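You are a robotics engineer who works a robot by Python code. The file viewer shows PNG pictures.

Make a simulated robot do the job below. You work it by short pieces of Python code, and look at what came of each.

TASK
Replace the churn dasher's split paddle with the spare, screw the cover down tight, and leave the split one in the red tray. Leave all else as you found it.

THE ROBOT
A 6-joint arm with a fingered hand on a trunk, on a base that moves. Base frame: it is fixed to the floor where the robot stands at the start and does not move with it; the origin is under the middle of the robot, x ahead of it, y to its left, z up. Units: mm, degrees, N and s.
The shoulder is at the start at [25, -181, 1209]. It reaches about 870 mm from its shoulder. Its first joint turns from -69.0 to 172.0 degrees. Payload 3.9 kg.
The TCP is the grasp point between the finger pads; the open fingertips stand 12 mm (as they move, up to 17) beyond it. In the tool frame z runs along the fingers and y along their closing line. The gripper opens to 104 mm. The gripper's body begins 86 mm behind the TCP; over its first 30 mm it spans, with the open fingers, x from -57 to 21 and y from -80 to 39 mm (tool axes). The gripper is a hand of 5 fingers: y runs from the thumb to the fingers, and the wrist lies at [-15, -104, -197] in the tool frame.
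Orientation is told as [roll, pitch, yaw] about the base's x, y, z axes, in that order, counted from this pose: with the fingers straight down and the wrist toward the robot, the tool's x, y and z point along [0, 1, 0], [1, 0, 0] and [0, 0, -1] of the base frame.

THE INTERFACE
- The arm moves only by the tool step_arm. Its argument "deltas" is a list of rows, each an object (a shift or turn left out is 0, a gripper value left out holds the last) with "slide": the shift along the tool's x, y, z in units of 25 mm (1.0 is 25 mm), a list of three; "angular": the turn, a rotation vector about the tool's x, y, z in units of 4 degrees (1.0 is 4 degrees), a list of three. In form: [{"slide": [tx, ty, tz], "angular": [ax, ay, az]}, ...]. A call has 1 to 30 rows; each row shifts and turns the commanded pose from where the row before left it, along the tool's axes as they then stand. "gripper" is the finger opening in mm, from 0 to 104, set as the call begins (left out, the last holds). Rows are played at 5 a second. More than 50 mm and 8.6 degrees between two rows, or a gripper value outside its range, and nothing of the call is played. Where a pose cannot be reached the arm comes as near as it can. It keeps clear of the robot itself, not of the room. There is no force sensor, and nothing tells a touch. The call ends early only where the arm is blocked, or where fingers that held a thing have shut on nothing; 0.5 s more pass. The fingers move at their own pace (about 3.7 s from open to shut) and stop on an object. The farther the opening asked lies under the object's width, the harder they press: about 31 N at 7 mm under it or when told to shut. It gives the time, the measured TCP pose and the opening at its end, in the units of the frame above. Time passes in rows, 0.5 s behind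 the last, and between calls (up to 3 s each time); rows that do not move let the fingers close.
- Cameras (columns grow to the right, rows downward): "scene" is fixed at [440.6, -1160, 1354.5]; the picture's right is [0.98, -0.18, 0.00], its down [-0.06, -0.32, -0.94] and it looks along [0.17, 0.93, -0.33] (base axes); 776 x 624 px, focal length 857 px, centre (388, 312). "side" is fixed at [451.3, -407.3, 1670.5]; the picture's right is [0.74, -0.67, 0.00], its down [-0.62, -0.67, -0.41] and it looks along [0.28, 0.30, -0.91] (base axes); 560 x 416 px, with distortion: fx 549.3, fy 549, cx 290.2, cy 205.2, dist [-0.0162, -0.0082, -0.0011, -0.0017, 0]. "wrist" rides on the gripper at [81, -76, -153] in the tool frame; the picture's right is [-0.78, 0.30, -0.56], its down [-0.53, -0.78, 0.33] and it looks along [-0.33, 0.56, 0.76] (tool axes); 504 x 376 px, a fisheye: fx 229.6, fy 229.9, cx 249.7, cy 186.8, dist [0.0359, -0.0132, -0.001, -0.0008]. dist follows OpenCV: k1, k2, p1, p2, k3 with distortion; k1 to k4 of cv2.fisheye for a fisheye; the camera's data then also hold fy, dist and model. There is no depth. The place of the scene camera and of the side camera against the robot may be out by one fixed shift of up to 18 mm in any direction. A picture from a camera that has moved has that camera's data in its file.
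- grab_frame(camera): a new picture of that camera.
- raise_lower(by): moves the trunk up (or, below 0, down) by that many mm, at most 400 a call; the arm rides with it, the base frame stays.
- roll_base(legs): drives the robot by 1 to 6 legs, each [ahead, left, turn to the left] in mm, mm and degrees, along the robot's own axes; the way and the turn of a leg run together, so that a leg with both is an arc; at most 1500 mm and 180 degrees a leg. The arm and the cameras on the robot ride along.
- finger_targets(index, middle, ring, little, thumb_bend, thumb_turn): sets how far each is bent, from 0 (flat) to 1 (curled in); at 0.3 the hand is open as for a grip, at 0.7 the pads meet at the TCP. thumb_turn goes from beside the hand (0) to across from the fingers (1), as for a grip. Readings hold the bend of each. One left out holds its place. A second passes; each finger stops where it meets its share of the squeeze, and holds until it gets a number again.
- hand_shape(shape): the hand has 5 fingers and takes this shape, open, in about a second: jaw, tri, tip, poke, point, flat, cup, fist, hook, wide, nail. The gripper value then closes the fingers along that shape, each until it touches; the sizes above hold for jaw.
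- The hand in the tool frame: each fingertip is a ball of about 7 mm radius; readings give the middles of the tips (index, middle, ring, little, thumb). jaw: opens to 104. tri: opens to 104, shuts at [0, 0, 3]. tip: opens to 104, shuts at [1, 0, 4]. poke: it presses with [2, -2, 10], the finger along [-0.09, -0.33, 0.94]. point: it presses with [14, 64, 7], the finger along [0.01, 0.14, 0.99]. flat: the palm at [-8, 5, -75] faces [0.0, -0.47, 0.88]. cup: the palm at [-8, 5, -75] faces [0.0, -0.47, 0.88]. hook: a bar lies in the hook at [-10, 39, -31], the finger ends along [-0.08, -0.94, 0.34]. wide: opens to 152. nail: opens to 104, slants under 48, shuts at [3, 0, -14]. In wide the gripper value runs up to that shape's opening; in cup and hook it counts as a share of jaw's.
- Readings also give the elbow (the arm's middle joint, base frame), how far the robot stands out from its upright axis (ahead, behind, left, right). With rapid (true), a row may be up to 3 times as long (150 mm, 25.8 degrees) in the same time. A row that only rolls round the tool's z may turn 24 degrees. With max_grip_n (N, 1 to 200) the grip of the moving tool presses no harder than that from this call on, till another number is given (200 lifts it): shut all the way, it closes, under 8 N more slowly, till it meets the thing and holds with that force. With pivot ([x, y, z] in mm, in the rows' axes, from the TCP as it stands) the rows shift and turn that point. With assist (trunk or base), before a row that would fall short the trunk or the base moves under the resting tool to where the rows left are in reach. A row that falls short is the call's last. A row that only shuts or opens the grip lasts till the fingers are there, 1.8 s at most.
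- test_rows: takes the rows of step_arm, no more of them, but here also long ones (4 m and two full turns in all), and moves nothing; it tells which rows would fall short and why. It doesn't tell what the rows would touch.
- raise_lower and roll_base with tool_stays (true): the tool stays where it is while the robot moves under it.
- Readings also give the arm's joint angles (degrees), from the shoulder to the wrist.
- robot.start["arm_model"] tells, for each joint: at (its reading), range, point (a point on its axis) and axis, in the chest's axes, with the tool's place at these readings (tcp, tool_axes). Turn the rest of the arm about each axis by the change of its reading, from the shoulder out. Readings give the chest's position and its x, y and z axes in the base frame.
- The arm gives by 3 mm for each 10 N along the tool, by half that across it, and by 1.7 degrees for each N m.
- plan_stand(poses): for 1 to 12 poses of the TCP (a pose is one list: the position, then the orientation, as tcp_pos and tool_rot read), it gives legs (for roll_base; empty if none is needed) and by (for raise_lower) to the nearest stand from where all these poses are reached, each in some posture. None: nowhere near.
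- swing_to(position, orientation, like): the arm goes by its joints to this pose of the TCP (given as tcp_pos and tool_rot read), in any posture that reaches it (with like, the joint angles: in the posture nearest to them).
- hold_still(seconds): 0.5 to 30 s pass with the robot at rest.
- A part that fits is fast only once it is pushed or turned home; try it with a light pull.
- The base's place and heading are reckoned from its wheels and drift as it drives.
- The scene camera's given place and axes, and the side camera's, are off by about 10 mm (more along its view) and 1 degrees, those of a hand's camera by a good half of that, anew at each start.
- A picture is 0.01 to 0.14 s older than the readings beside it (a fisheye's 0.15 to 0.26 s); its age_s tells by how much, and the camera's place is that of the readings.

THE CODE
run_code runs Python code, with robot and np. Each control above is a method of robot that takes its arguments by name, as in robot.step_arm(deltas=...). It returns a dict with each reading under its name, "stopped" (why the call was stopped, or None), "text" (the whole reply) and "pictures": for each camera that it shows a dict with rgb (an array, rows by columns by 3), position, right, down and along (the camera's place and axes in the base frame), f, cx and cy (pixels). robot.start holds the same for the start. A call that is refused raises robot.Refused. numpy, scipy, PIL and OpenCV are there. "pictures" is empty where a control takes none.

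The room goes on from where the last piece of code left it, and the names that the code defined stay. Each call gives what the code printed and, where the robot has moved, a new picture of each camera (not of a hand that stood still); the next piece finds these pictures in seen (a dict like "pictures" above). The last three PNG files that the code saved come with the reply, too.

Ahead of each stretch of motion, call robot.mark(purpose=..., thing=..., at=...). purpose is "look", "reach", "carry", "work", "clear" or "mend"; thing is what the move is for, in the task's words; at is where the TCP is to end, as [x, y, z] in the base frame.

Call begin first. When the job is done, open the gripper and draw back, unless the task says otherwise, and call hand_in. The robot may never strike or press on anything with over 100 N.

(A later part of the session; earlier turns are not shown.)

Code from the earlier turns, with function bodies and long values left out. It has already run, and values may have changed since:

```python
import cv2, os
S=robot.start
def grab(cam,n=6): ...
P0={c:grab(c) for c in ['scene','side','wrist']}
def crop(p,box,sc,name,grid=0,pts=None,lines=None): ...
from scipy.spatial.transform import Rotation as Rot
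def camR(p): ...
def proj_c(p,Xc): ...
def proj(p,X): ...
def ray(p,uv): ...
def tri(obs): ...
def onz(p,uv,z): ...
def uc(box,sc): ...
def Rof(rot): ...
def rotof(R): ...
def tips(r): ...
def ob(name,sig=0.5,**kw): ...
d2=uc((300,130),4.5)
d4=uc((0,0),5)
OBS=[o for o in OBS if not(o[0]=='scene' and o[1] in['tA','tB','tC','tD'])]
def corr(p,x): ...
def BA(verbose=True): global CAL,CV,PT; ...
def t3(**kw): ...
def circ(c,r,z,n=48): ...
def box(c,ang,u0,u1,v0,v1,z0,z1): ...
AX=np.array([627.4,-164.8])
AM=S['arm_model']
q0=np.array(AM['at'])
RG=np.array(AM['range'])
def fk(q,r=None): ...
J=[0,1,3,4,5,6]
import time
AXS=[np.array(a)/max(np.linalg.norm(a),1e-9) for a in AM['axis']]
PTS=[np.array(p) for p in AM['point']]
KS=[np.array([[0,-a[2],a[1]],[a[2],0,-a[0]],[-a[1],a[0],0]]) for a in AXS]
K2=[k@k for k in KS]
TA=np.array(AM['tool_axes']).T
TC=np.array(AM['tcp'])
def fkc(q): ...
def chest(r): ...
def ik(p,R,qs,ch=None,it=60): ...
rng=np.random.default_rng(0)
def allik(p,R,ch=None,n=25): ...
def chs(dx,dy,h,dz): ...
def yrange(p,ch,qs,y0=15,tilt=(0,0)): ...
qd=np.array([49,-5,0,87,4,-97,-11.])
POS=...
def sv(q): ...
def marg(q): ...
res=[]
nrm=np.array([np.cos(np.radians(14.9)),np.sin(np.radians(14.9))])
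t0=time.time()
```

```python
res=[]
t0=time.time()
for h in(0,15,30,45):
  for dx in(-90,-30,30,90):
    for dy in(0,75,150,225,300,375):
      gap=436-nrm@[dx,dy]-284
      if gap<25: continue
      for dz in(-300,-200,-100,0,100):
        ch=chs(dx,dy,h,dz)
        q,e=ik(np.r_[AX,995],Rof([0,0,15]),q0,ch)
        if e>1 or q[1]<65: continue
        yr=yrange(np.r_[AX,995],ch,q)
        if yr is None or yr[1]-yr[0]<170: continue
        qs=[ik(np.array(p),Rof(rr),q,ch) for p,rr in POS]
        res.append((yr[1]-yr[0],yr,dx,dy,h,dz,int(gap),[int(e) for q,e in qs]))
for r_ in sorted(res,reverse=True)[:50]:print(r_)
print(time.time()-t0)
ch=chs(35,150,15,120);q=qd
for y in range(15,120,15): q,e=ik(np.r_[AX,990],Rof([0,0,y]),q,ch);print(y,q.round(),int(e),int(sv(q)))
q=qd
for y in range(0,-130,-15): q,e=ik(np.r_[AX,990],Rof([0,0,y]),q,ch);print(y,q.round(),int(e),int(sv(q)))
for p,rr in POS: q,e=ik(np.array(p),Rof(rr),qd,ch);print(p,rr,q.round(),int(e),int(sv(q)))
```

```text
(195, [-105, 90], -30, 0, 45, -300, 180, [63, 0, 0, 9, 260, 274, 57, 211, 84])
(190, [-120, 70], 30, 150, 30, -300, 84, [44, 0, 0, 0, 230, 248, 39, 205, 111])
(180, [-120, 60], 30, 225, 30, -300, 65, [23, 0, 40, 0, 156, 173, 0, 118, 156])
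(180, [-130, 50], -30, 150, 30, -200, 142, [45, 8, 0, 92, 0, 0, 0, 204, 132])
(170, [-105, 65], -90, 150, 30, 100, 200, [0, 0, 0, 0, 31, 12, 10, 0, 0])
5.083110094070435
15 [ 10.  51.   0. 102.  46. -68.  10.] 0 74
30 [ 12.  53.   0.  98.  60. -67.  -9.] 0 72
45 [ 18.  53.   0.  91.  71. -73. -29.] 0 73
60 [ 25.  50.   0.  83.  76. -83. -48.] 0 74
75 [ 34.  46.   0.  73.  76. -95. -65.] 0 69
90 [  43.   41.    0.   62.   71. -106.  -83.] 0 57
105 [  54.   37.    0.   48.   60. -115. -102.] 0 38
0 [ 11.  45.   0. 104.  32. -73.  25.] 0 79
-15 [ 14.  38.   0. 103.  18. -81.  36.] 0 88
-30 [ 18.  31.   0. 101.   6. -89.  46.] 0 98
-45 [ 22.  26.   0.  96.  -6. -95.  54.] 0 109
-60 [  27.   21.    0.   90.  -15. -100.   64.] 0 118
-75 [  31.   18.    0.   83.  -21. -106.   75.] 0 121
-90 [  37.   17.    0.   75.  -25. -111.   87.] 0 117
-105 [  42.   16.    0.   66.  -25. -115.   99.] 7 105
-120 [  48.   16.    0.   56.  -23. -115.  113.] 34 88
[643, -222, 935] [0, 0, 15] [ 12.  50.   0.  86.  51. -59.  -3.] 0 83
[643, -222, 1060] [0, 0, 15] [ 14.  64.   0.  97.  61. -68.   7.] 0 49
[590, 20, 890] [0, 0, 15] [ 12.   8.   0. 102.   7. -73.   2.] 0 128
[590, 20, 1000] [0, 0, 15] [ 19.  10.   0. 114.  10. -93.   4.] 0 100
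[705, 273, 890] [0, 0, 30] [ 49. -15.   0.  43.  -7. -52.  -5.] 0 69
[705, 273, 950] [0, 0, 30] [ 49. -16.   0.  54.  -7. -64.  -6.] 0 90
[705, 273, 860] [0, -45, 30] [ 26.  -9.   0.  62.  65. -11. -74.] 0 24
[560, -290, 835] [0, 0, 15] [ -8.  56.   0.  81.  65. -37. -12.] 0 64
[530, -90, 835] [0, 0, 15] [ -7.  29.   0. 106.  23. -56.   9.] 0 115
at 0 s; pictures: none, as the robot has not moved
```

```python
robot.mark(purpose='reach',thing="churn dasher's wing nut",at=[580,-38,1185])
r=robot.raise_lower(by=120);print(r['text'])
P1={c:grab(c) for c in ['scene','side','wrist']};r1=r
```

```text
t: 2.1
tcp_pos: [476.3, -325.3, 1184.0]
tool_rot: [0.3, 0.1, 0.0]
finger_gap: 103.7
shape: jaw
bend: [0.3, 0.3, 0.3, 0.3, 0.3, 0.97]
fingertips: [[5.8, 58.4, 2.5], [-11.4, 59.3, 4.3], [-28.5, 58.5, 0.7], [-41.9, 56.9, -19.1], [0.0, -59.0, 2.5]]
joint angles: [-18.5, 130.3, 0.0, 126.1, 66.0, -28.1, 72.5]
elbow: [107.3, -437.1, 1524.4]
trunk travel left (down, up): [-435.0, 22.0]
robot x, y, heading: [-0.3, 0.2, 0.0]
stands out: [553.0, 284.0, 284.0, 519.0]
chest position: [-28.9, -5.8, 1332.3]
chest axes: [[1.0, 0.0, -0.0025], [0.0, 1.0, 0.0037], [0.0025, -0.0037, 1.0]]
at 2 s; pictures: scene, wrist, side
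```

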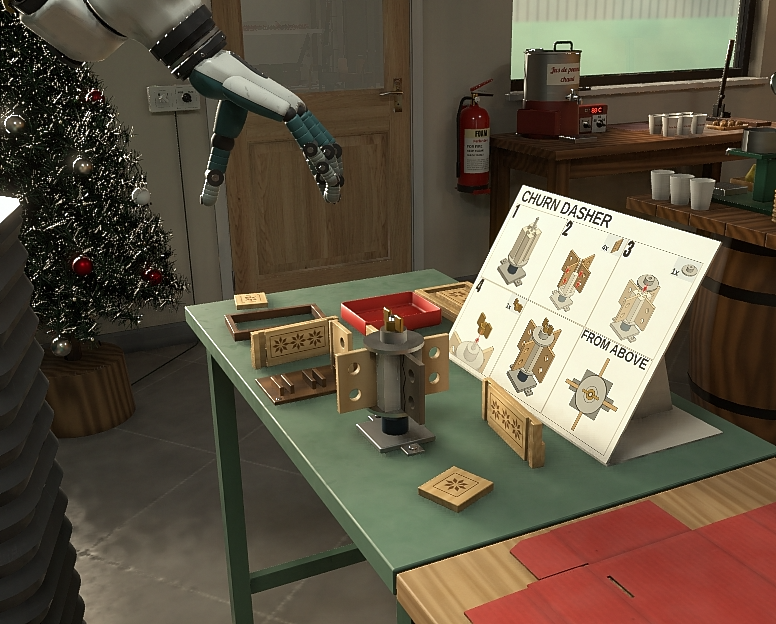

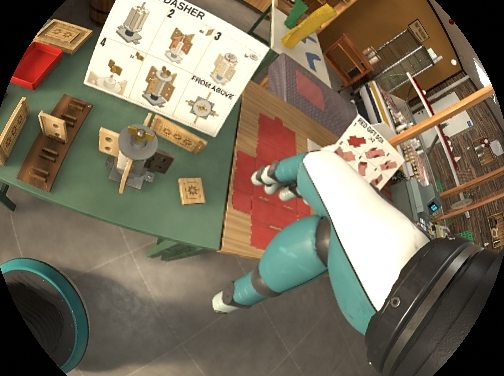

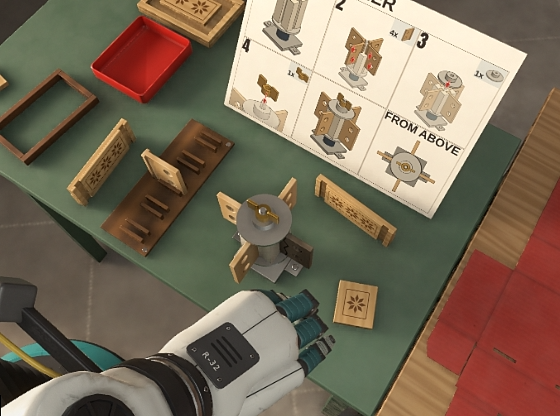

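```python
Rt=Rof(r1['tool_rot']);print(Rt.T@(P1['wrist']['position']-r1['tcp_pos']),Rot.from_matrix(Rt.T@camR(P1['wrist'])).as_rotvec(degrees=True),Rot.from_matrix(Rof(S['tool_rot']).T@camR(P0['wrist'])).as_rotvec(degrees=True))
print(fk(r1['joint angles'],r1)[0]-r1['tcp_pos'],fk(q0,S)[0]-S['tcp_pos'])
def chs(dx,dy,h,dz=0):
    c,C=chest(r1);Z=Rot.from_euler('z',h,degrees=True).as_matrix();return Z@c+[dx,dy,dz],Z@C
for h in (8,15,20):
  for dx in (30,55,80):
    for dy in (110,140,170,200):
        ch=chs(dx,dy,h)
        qs=[ik(np.array(p),Rof(rr),qd,ch) for p,rr in POS]
        qq=[];q=qd
        for y in range(15,-100,-15): q,e=ik(np.r_[AX,995],Rof([0,0,y]),q,ch);qq.append(q)
        q=qd
        for y in range(15,100,15): q,e=ik(np.r_[AX,995],Rof([0,0,y]),q,ch);qq.append(q)
        print(h,dx,dy,int(436-nrm@[dx,dy]-284),yrange(np.r_[AX,995],ch,qd),int(min(map(marg,qq))),int(min(map(sv,qq))),[int(e) for q,e in qs],[int(sv(q)) for q,e in qs],int(min(marg(q) for q,e in qs)))
```

```text
[  83.1   -77.27 -151.83] [-38.74  38.68 143.54] [-38.69  38.5  143.5 ]
[-1.19  4.2   2.52] [-0.58  3.49  1.26]
8 30 110 94 [-130, 100] 8 46 [0, 0, 0, 0, 42, 29, 33, 0, 0] [107, 102, 139, 129, 12, 7, 4, 92, 132] 0
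8 30 140 87 [-130, 95] 9 31 [0, 0, 0, 0, 28, 0, 0, 0, 0] [98, 95, 140, 126, 13, 19, 1, 83, 129] 0
8 30 170 79 [-130, 85] 12 3 [0, 0, 0, 0, 28, 0, 0, 0, 0] [89, 89, 139, 123, 19, 48, 15, 73, 127] 3
8 30 200 71 [-125, 80] 4 31 [0, 0, 0, 0, 0, 0, 0, 0, 0] [78, 81, 138, 119, 22, 64, 21, 62, 123] 6
8 55 110 70 [-110, 100] 5 67 [0, 0, 0, 0, 13, 30, 0, 0, 0] [113, 95, 136, 120, 11, 43, 10, 93, 128] 0
8 55 140 62 [-110, 110] 5 58 [0, 0, 0, 0, 0, 3, 0, 0, 0] [105, 90, 136, 117, 22, 63, 18, 85, 126] 0
8 55 170 55 [-120, 100] 5 45 [0, 0, 0, 0, 0, 0, 0, 0, 0] [96, 84, 135, 113, 50, 77, 25, 77, 123] 1
8 55 200 47 [-140, 95] 7 26 [0, 0, 0, 0, 0, 0, 0, 0, 0] [86, 78, 133, 108, 66, 89, 30, 68, 120] 4
8 80 110 46 [-100, 95] 4 80 [0, 0, 0, 0, 35, 65, 0, 0, 0] [113, 84, 131, 111, 43, 74, 20, 92, 123] 0
8 80 140 38 [-100, 95] 4 72 [0, 0, 0, 0, 8, 35, 0, 0, 0] [105, 78, 130, 107, 63, 87, 27, 83, 121] 0
8 80 170 30 [-105, 95] 4 63 [0, 0, 0, 0, 0, 3, 0, 0, 0] [97, 73, 129, 103, 78, 97, 32, 76, 118] 0
8 80 200 23 [-110, 100] 4 52 [0, 0, 0, 0, 0, 0, 0, 0, 0] [89, 68, 126, 98, 89, 107, 37, 70, 115] 2
15 30 110 94 [-105, 115] 5 61 [0, 0, 0, 0, 21, 0, 0, 0, 0] [98, 74, 136, 118, 1, 42, 12, 78, 125] 5
15 30 140 87 [-110, 105] 6 51 [0, 0, 0, 0, 0, 0, 0, 0, 0] [90, 67, 135, 112, 21, 63, 13, 70, 122] 7
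15 30 170 79 [-115, 100] 7 37 [0, 0, 0, 0, 0, 0, 0, 0, 0] [82, 61, 132, 106, 49, 78, 19, 64, 118] 9
15 30 200 71 [-140, 90] 8 12 [0, 0, 0, 0, 0, 0, 0, 0, 0] [74, 56, 129, 100, 65, 89, 23, 58, 113] 12
15 55 110 70 [-95, 105] 1 73 [0, 0, 0, 0, 0, 0, 0, 0, 0] [94, 58, 132, 109, 42, 73, 15, 73, 120] 3
15 55 140 62 [-95, 100] 2 65 [0, 0, 0, 0, 0, 0, 0, 0, 0] [86, 49, 129, 102, 64, 87, 21, 66, 117] 5
15 55 170 55 [-100, 100] 3 56 [0, 0, 0, 0, 0, 0, 0, 0, 0] [79, 41, 126, 96, 79, 99, 26, 60, 114] 7
15 55 200 47 [-105, 105] 4 44 [0, 0, 0, 0, 0, 0, 0, 0, 0] [72, 35, 122, 89, 90, 108, 29, 57, 110] 10
15 80 110 46 [-85, 105] 0 67 [0, 0, 0, 0, 0, 0, 0, 0, 0] [85, 32, 126, 100, 72, 93, 21, 66, 115] 1
15 80 140 38 [-85, 105] 0 56 [0, 1, 0, 0, 0, 0, 0, 0, 0] [77, 6, 123, 93, 87, 105, 27, 57, 112] 3
15 80 170 30 [-90, 100] 0 44 [0, 18, 0, 0, 0, 0, 0, 0, 0] [69, 34, 119, 86, 99, 115, 31, 52, 108] 5
15 80 200 23 [-90, 100] 1 27 [0, 15, 0, 0, 0, 0, 0, 0, 0] [63, 21, 115, 78, 108, 123, 34, 50, 102] 8
20 30 110 94 [-90, 105] 1 64 [0, 0, 0, 0, 0, 0, 0, 0, 0] [81, 34, 132, 106, 29, 67, 45, 60, 119] 9
20 30 140 87 [-95, 105] 2 56 [0, 0, 0, 0, 0, 0, 0, 0, 0] [73, 17, 129, 99, 56, 82, 15, 54, 115] 11
20 30 170 79 [-100, 105] 3 45 [0, 11, 0, 0, 0, 0, 0, 0, 0] [66, 3, 124, 90, 72, 94, 20, 50, 109] 14
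20 30 200 71 [-105, 95] 5 31 [0, 10, 0, 0, 0, 0, 0, 0, 0] [60, 24, 119, 81, 84, 103, 23, 49, 95] 17
20 55 110 70 [-80, 110] 0 47 [0, 27, 0, 0, 0, 0, 0, 0, 0] [69, 48, 126, 97, 66, 90, 37, 51, 114] 7
20 55 140 62 [-85, 105] 0 29 [0, 55, 0, 0, 0, 0, 0, 0, 0] [60, 31, 122, 89, 82, 102, 21, 43, 109] 10
20 55 170 55 None 0 11 [0, 75, 0, 0, 0, 0, 0, 0, 0] [53, 7, 117, 80, 94, 112, 25, 40, 101] 12
20 55 200 47 None 1 3 [0, 79, 0, 0, 0, 0, 0, 0, 0] [48, 8, 112, 70, 104, 120, 27, 41, 86] 15
20 80 110 46 [-75, 20] 0 0 [0, 80, 0, 0, 0, 0, 0, 0, 0] [50, 38, 120, 88, 88, 106, 20, 38, 108] 5
20 80 140 38 None 0 9 [0, 100, 0, 0, 0, 0, 0, 0, 0] [37, 11, 115, 79, 101, 117, 25, 30, 102] 8
20 80 170 30 None 0 2 [0, 112, 0, 0, 0, 0, 0, 0, 0] [8, 12, 110, 70, 111, 126, 29, 25, 91] 10
20 80 200 23 None 0 5 [0, 112, 0, 0, 0, 0, 0, 0, 0] [10, 20, 103, 58, 120, 133, 31, 25, 75] 14
at 2 s; pictures: none, as the robot has not moved
```

```python
robot.mark(purpose='reach',thing="churn dasher's wing nut",at=[585,-55,1185])
r=robot.roll_base(legs=[[56,146,13]]);print(r['text'])
P2={c:grab(c) for c in ['scene','side','wrist']};r2=r
Rt=Rof(r['tool_rot']);print(Rt.T@(P2['wrist']['position']-r['tcp_pos']),fk(r['joint angles'],r)[0]-r['tcp_pos'])
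print(P2['scene']['position'],P2['side']['position'])
```

```text
t: 4.0
tcp_pos: [575.4, -51.1, 1185.4]
tool_rot: [0.1, 0.0, 13.0]
finger_gap: 103.7
shape: jaw
bend: [0.3, 0.3, 0.3, 0.3, 0.3, 0.97]
fingertips: [[5.8, 58.4, 2.5], [-11.4, 59.3, 4.3], [-28.5, 58.5, 0.7], [-41.9, 56.9, -19.1], [0.0, -59.0, 2.5]]
joint angles: [-18.4, 130.5, 0.0, 126.1, 66.2, -28.1, 72.4]
elbow: [239.3, -240.3, 1527.8]
trunk travel left (down, up): [-435.0, 22.0]
robot x, y, heading: [36.5, 151.6, 12.9]
stands out: [553.0, 324.0, 284.0, 516.0]
chest position: [12.3, 146.5, 1332.3]
chest axes: [[0.9745, 0.2242, -0.0031], [-0.2242, 0.9745, 0.0018], [0.0034, -0.001, 1.0]]
[  82.72  -76.2  -151.96] [-1.15  3.09  2.43]
[  440.6 -1160.   1354.5] [ 451.3 -407.3 1670.5]
at 4 s; pictures: scene, wrist, side
```

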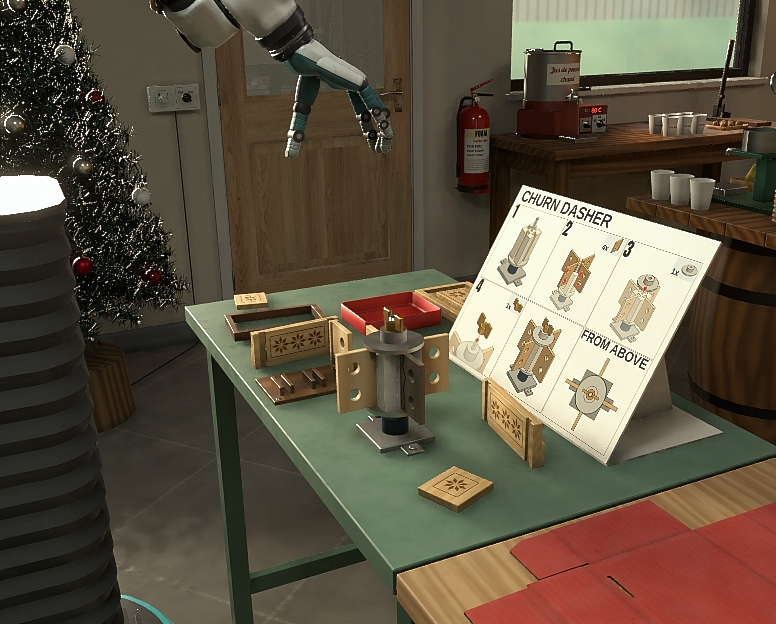

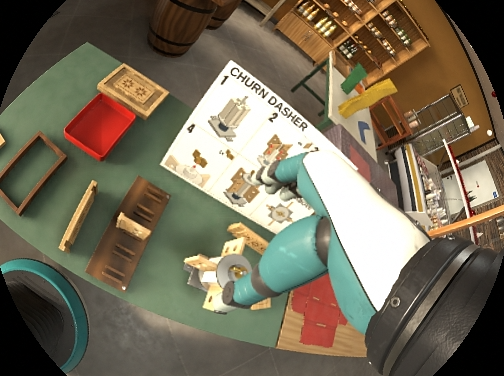

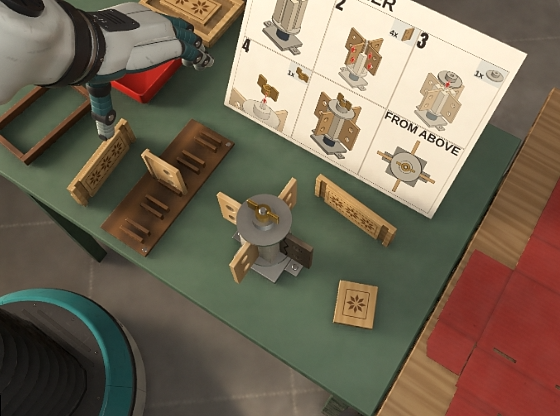

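```python
CH=chest(r2)
qa=np.array(r2['joint angles'])
print(allik(np.r_[AX,1065],Rof([0,0,15]),CH))
qb,e=ik(np.r_[AX,1065],Rof([0,0,15]),qd,CH);print(qb,e)
for a in np.linspace(0,1,9):
    p_,R_,pts=fk(qa+(qb-qa)*a,r2);print(p_.round(),rotof(R_).round(),pts[3].round())
print(yrange(np.r_[AX,985],CH,qd),yrange(np.r_[AX,1020],CH,qd))
```

```text
[array([ 19.29,  48.47,   0.  , 102.19,  47.6 , -80.25,   7.42]), array([-42.73, 118.68,   0.  ,  85.13, -37.41,  13.69, 154.27]), array([-39.35, 119.03,   0.  , 103.94,  61.58, -12.7 ,  57.4 ]), array([  21.75,   58.24,    0.  ,   81.69, -118.11,   70.57,  170.45])]
[ 19.29  48.47   0.   102.19  47.59 -80.25   7.42] 0.000334935477009469
[ 574.  -48. 1188.] [-0. -0. 13.] [ 240. -241. 1528.]
[ 596.  -93. 1206.] [-2. -5. 12.] [ 221. -280. 1489.]
[ 610. -137. 1213.] [-4. -8. 10.] [ 206. -310. 1441.]
[ 618. -176. 1208.] [ -5. -10.   8.] [ 196. -327. 1388.]
[ 621. -205. 1191.] [ -6. -10.   7.] [ 193. -333. 1331.]
[ 623. -220. 1164.] [-5. -9.  6.] [ 197. -326. 1275.]
[ 624. -219. 1132.] [-4. -6.  7.] [ 207. -307. 1222.]
[ 626. -201. 1097.] [-2. -3. 10.] [ 223. -277. 1175.]
[ 627. -165. 1065.] [-0. -0. 15.] [ 243. -237. 1136.]
[-120, 100] [-100, 100]
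at 4 s; pictures: none, as the robot has not moved
```

```python
robot.mark(purpose='reach',thing="churn dasher's wing nut",at=[627,-163,1060])
r=robot.hand_shape(shape='tri')
r=robot.swing_to(position=[626.8,-162.6,1060],orientation=[0,0,15],like=qb.round(1).tolist());print(r['text'])
P3={c:grab(c) for c in ['scene','side','wrist']};r3=r
Rt=Rof(r['tool_rot']);print(Rt.T@(P3['wrist']['position']-r['tcp_pos']),fk(r['joint angles'],r)[0]-r['tcp_pos'])
```

```text
t: 9.4
tcp_pos: [628.4, -161.3, 1060.6]
tool_rot: [0.2, 0.0, 14.9]
finger_gap: 102.0
shape: tri
bend: [0.31, 0.3, 0.95, 0.96, 0.3, 0.97]
fingertips: [[7.5, 57.6, 3.0], [-8.5, 58.5, 3.8], [-24.5, -7.7, -54.6], [-35.7, -8.4, -62.5], [0.1, -60.0, 1.6]]
joint angles: [19.0, 47.4, 0.0, 103.3, 46.3, -80.9, 8.1]
elbow: [239.9, -231.7, 1129.9]
trunk travel left (down, up): [-435.0, 22.0]
robot x, y, heading: [36.5, 151.4, 12.8]
stands out: [578.0, 324.0, 284.0, 503.0]
chest position: [11.6, 144.0, 1333.2]
chest axes: [[0.9746, 0.224, -0.0024], [-0.224, 0.9746, 0.0037], [0.0032, -0.003, 1.0]]
[  81.55  -78.51 -152.92] [-3.92  1.83  3.04]
at 9 s; pictures: scene, wrist, side
```

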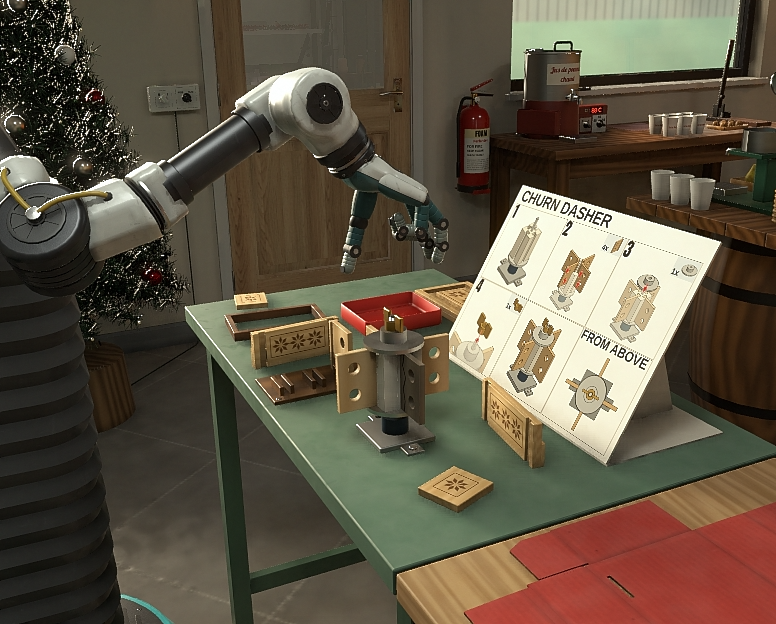

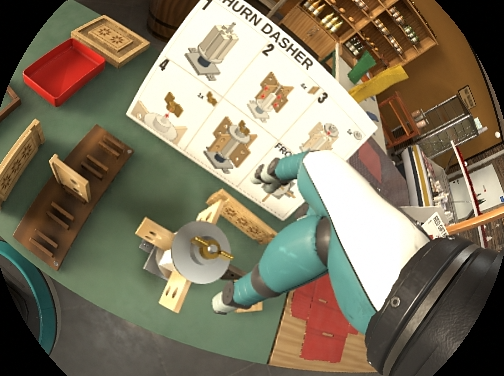

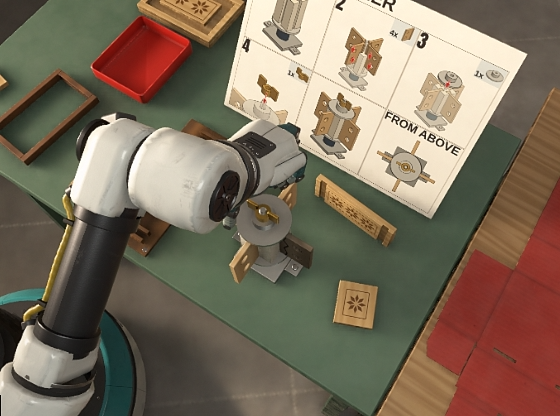

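```python
T3=tips(r3)
def wcam(p): return corr(p,CAL['wrist'])
def withrgb(c,p): q=dict(c);q['rgb']=p['rgb'];return q
W3=wcam(P3['wrist'])
M=[circ(AX,38.5,955),circ(AX,17,969),circ(AX,10,981),circ(AX,5,987.5)]+box(AX,-74.7,7,24,-2,2,972.5,990.5)+box(AX,-74.7,-24,-7,-2,2,972.5,990.5)
for a in (15,105,195,285): M+=box(AX,a,14,78.3,-4,4,869,949)
crop(W3,(125,140,305,325),7,'a.png',10,pts=proj(W3,T3),lines=[proj(W3,L) for L in M])
crop(P3['scene'],(330,195,465,345),8,'b.png',10,pts=proj(CV['scene'],T3))
crop(P2['side'],(70,10,230,150),7,'c.png',10,pts=proj(CV['side'],tips(r2)))
```

```text
at 9 s; pictures: a.png, b.png, c.png
```

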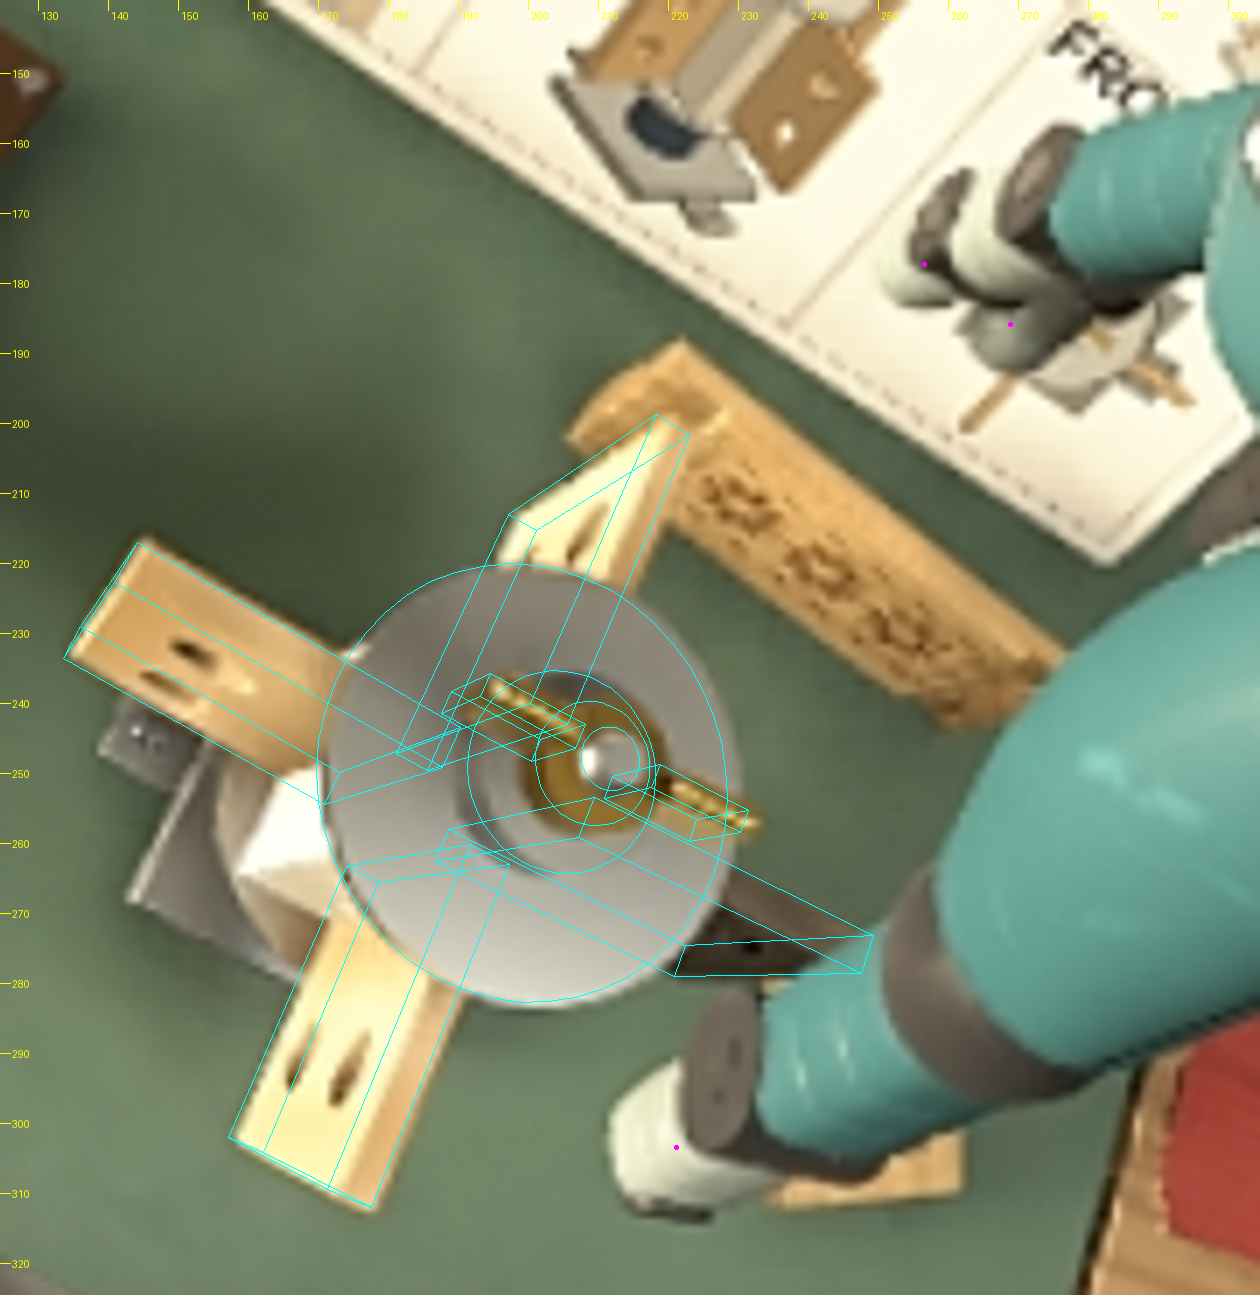

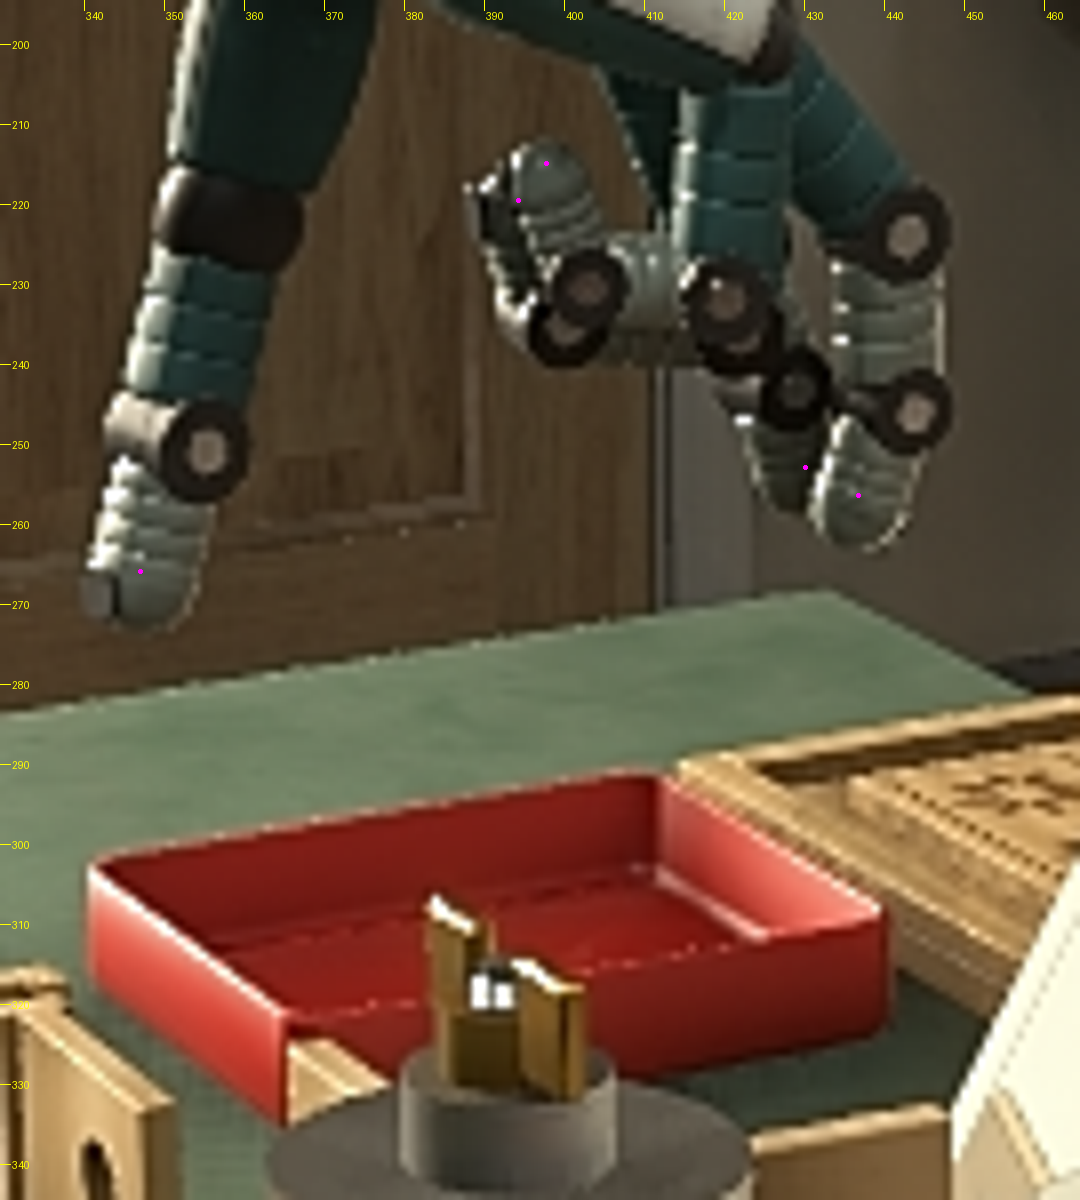

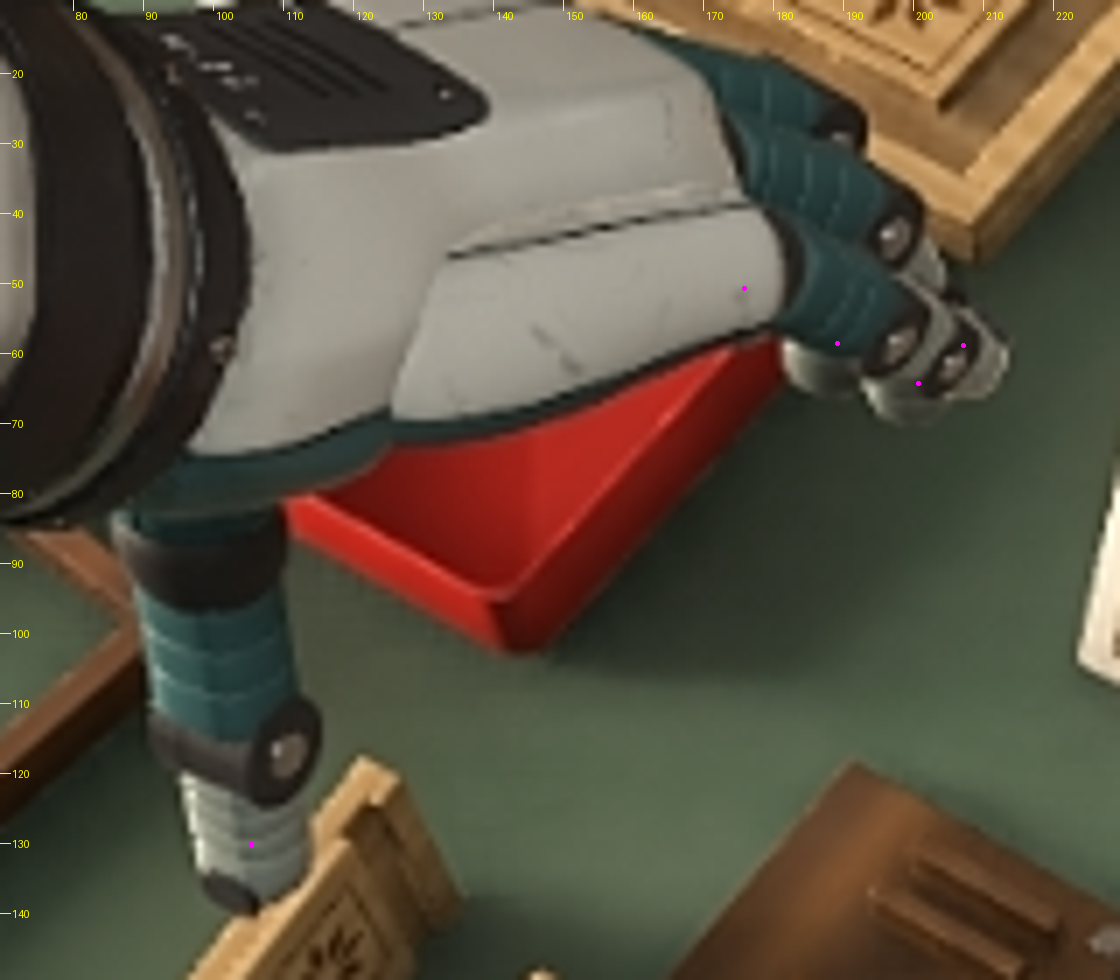

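```python
def gray(p): return cv2.cvtColor(p['rgb'],cv2.COLOR_RGB2GRAY).astype(np.float32)
def sample(p,X,U,V,half,step,g=None):
    a=np.arange(-half,half+1e-6,step);A,B=np.meshgrid(a,a)
    uv=proj(p,X+A.reshape(-1,1)*U+B.reshape(-1,1)*V).astype(np.float32);h,w_=p['rgb'].shape[:2]
    if uv.min()<1 or uv[:,0].max()>w_-2 or uv[:,1].max()>h-2: return None
    return cv2.remap(gray(p) if g is None else g,uv[:,0].reshape(A.shape),uv[:,1].reshape(A.shape),cv2.INTER_CUBIC)
def match(pr,Xr,p,X,U,V,half=18,srch=7,step=0.5):
    a=sample(pr,Xr,U,V,half,step);b=sample(p,X,U,V,half+srch,step)
    if a is None or b is None: return None,0
    f=lambda im:cv2.GaussianBlur(im,(0,0),2)-cv2.GaussianBlur(im,(0,0),14)
    m=cv2.matchTemplate(f(b),f(a),cv2.TM_CCOEFF_NORMED);j,i=np.unravel_index(m.argmax(),m.shape)
    if min(i,j)==0 or max(i,j)==m.shape[0]-1: return None,0
    sub=lambda l,c,r_:0.5*(l-r_)/(l-2*c+r_)
    du=(i+sub(*m[j,i-1:i+2]))*step-srch;dv=(j+sub(*m[j-1:j+2,i]))*step-srch
    return proj(p,X+du*U+dv*V)[0],m.max()
def onplane(p,uv,X0,n):
    d_=ray(p,uv);return p['position']+d_*((X0-p['position'])@n)/(d_@n)
cp=np.array([PT[k] for k in['cardBL','cardBR','cardTR','above','icon3']]);cn=np.linalg.svd(cp-cp.mean(0))[2][2]
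cU=PT['cardBR']-PT['cardBL'];cU/=np.linalg.norm(cU);cV=np.cross(cn,cU)
EX,EY,EZ=np.eye(3)
LM={}
for i,uv in enumerate([(246,46),(268,86),(298,73),(262,112),(338,6),(362,45),(354,78),(402,32),(336,105),(338,143),(423,44),(446,85),(441,115),(487,74),(400,122),(425,135),(450,146),(405,166),(285,38),(284,15)]):
    LM['c%d'%i]=('side',np.array(uv,float),cU,cV,onplane(CV['side'],uv,cp.mean(0),cn))
for i,uv in enumerate([(535,199),(560,207),(585,215),(603,221),(516,212),(530,232)]):
    LM['s%d'%i]=('scene',np.array(uv,float),cU,cV,onplane(CV['scene'],uv,cp.mean(0),cn))
LM['tile']=('side',d2(252,782),EX,EY,PT['tS'])
LM['lid']=('side',d4(1000,62),EX,EY,onz(CV['side'],d4(1000,62),836))
WP={'w0':P0['wrist'],'w1':P1['wrist'],'w2':P2['wrist'],'w3':P3['wrist']}
RD={'w0':S,'w1':r1,'w2':r2,'w3':r3}
OBS=[o for o in OBS if o[1] not in LM]
for n,(rv,uv,U,V,X) in LM.items():
    got=[]
    for v,p in [('scene',CV['scene']),('side',CV['side'])]+[(v,wcam(p)) for v,p in WP.items()]:
        if v==rv: continue
        u,sc=match(CV[rv],X,p,X,U,V,half=14 if n=='lid' else 18,srch=10)
        if sc>0.8: OBS.append((v,n,u,0.25));got.append((v,round(float(sc),2),(u-proj(p,X)[0]).round(1).tolist()))
    OBS.append((rv,n,uv,0.25));print(n,got)
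crop(P3['wrist'],(0,100,150,280),7,'a.png',10)
crop(P2['wrist'],(70,160,290,325),6,'b.png',10)
crop(P3['wrist'],(125,190,255,320),10,'c.png',10)
```

```text
c0 [('scene', 0.93, [0.3, -0.8]), ('w1', 0.9, [1.0, -0.8]), ('w2', 0.91, [1.1, -0.4]), ('w3', 0.92, [2.7, -0.8])]
c1 [('scene', 0.91, [0.1, -0.7]), ('w0', 0.91, [0.2, -0.1]), ('w1', 0.9, [1.0, -0.6]), ('w2', 0.89, [1.0, -0.2]), ('w3', 0.92, [2.4, -0.3])]
c2 [('scene', 0.96, [0.3, -0.7]), ('w0', 0.97, [0.4, -0.2]), ('w1', 0.95, [1.2, -0.7]), ('w2', 0.95, [1.3, -0.1]), ('w3', 0.97, [2.8, -0.2])]
c3 [('scene', 0.87, [0.2, -0.8]), ('w0', 0.86, [0.3, -0.1]), ('w3', 0.81, [2.2, -0.4])]
c4 []
c5 [('scene', 0.93, [0.5, -0.9]), ('w1', 0.93, [1.3, -0.5]), ('w2', 0.9, [1.4, -0.0]), ('w3', 0.94, [3.2, 0.4])]
c6 [('scene', 0.94, [0.3, -0.8]), ('w0', 0.93, [0.4, -0.1]), ('w1', 0.92, [1.1, -0.6]), ('w3', 0.94, [2.9, 0.3])]
c7 [('scene', 0.97, [0.5, -0.9]), ('w1', 0.95, [1.4, -0.4]), ('w2', 0.87, [1.3, -0.1]), ('w3', 0.96, [3.3, 0.7])]
c8 [('scene', 0.91, [0.2, -1.0]), ('w0', 0.91, [0.4, -0.2]), ('w1', 0.89, [1.1, -0.6]), ('w3', 0.92, [2.7, 0.2])]
c9 [('scene', 0.94, [0.1, -1.0]), ('w0', 0.94, [0.4, -0.2]), ('w1', 0.92, [1.0, -0.6]), ('w2', 0.84, [1.2, 0.3]), ('w3', 0.94, [2.3, 0.4])]
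c10 [('scene', 0.97, [0.6, -0.9]), ('w1', 0.96, [1.3, -0.4]), ('w3', 0.96, [3.2, 0.7])]
c11 [('scene', 0.87, [0.3, -1.0]), ('w0', 0.86, [0.4, -0.0]), ('w1', 0.81, [1.2, -0.4]), ('w3', 0.87, [2.9, 0.9])]
c12 [('scene', 0.91, [0.1, -1.0]), ('w0', 0.89, [0.3, -0.1]), ('w1', 0.85, [1.0, -0.5])]
c13 [('scene', 0.95, [0.3, -1.0]), ('w0', 0.94, [0.4, 0.1]), ('w1', 0.88, [1.0, -0.4]), ('w3', 0.93, [2.8, 1.2])]
c14 [('scene', 0.97, [0.1, -1.0]), ('w0', 0.91, [0.4, -0.1]), ('w1', 0.86, [1.0, -0.4])]
c15 [('scene', 0.96, [0.1, -1.1]), ('w0', 0.92, [0.4, -0.2]), ('w1', 0.86, [1.0, -0.4])]
c16 [('scene', 0.96, [0.0, -1.1]), ('w0', 0.88, [0.4, -0.0]), ('w1', 0.8, [1.0, -0.4])]
c17 [('scene', 0.93, [-0.1, -1.1]), ('w0', 0.87, [0.2, -0.1]), ('w1', 0.81, [0.8, -0.5]), ('w2', 0.83, [1.2, 0.4])]
c18 [('scene', 0.96, [0.4, -0.7]), ('w1', 0.94, [1.2, -0.7]), ('w2', 0.94, [1.4, -0.2]), ('w3', 0.95, [3.1, -0.3])]
c19 []
s0 [('w2', 0.92, [0.8, -0.1])]
s1 [('w2', 0.91, [0.8, 0.0]), ('w3', 0.93, [2.9, 0.4])]
s2 [('w2', 0.87, [0.8, 0.2]), ('w3', 0.9, [2.8, 0.8])]
s3 [('w2', 0.87, [0.8, 0.3]), ('w3', 0.9, [2.7, 1.0])]
s4 [('w2', 0.92, [0.7, 0.0])]
s5 [('w2', 0.94, [0.8, 0.1]), ('w3', 0.98, [2.7, 0.2])]
tile [('scene', 0.97, [-0.2, -0.2]), ('w0', 0.89, [0.1, -0.0]), ('w1', 0.85, [0.6, -0.5])]
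lid [('w1', 0.85, [0.9, -0.9]), ('w2', 0.89, [1.4, -0.0]), ('w3', 0.94, [2.4, -1.0])]
at 9 s; pictures: a.png, b.png, c.png
```

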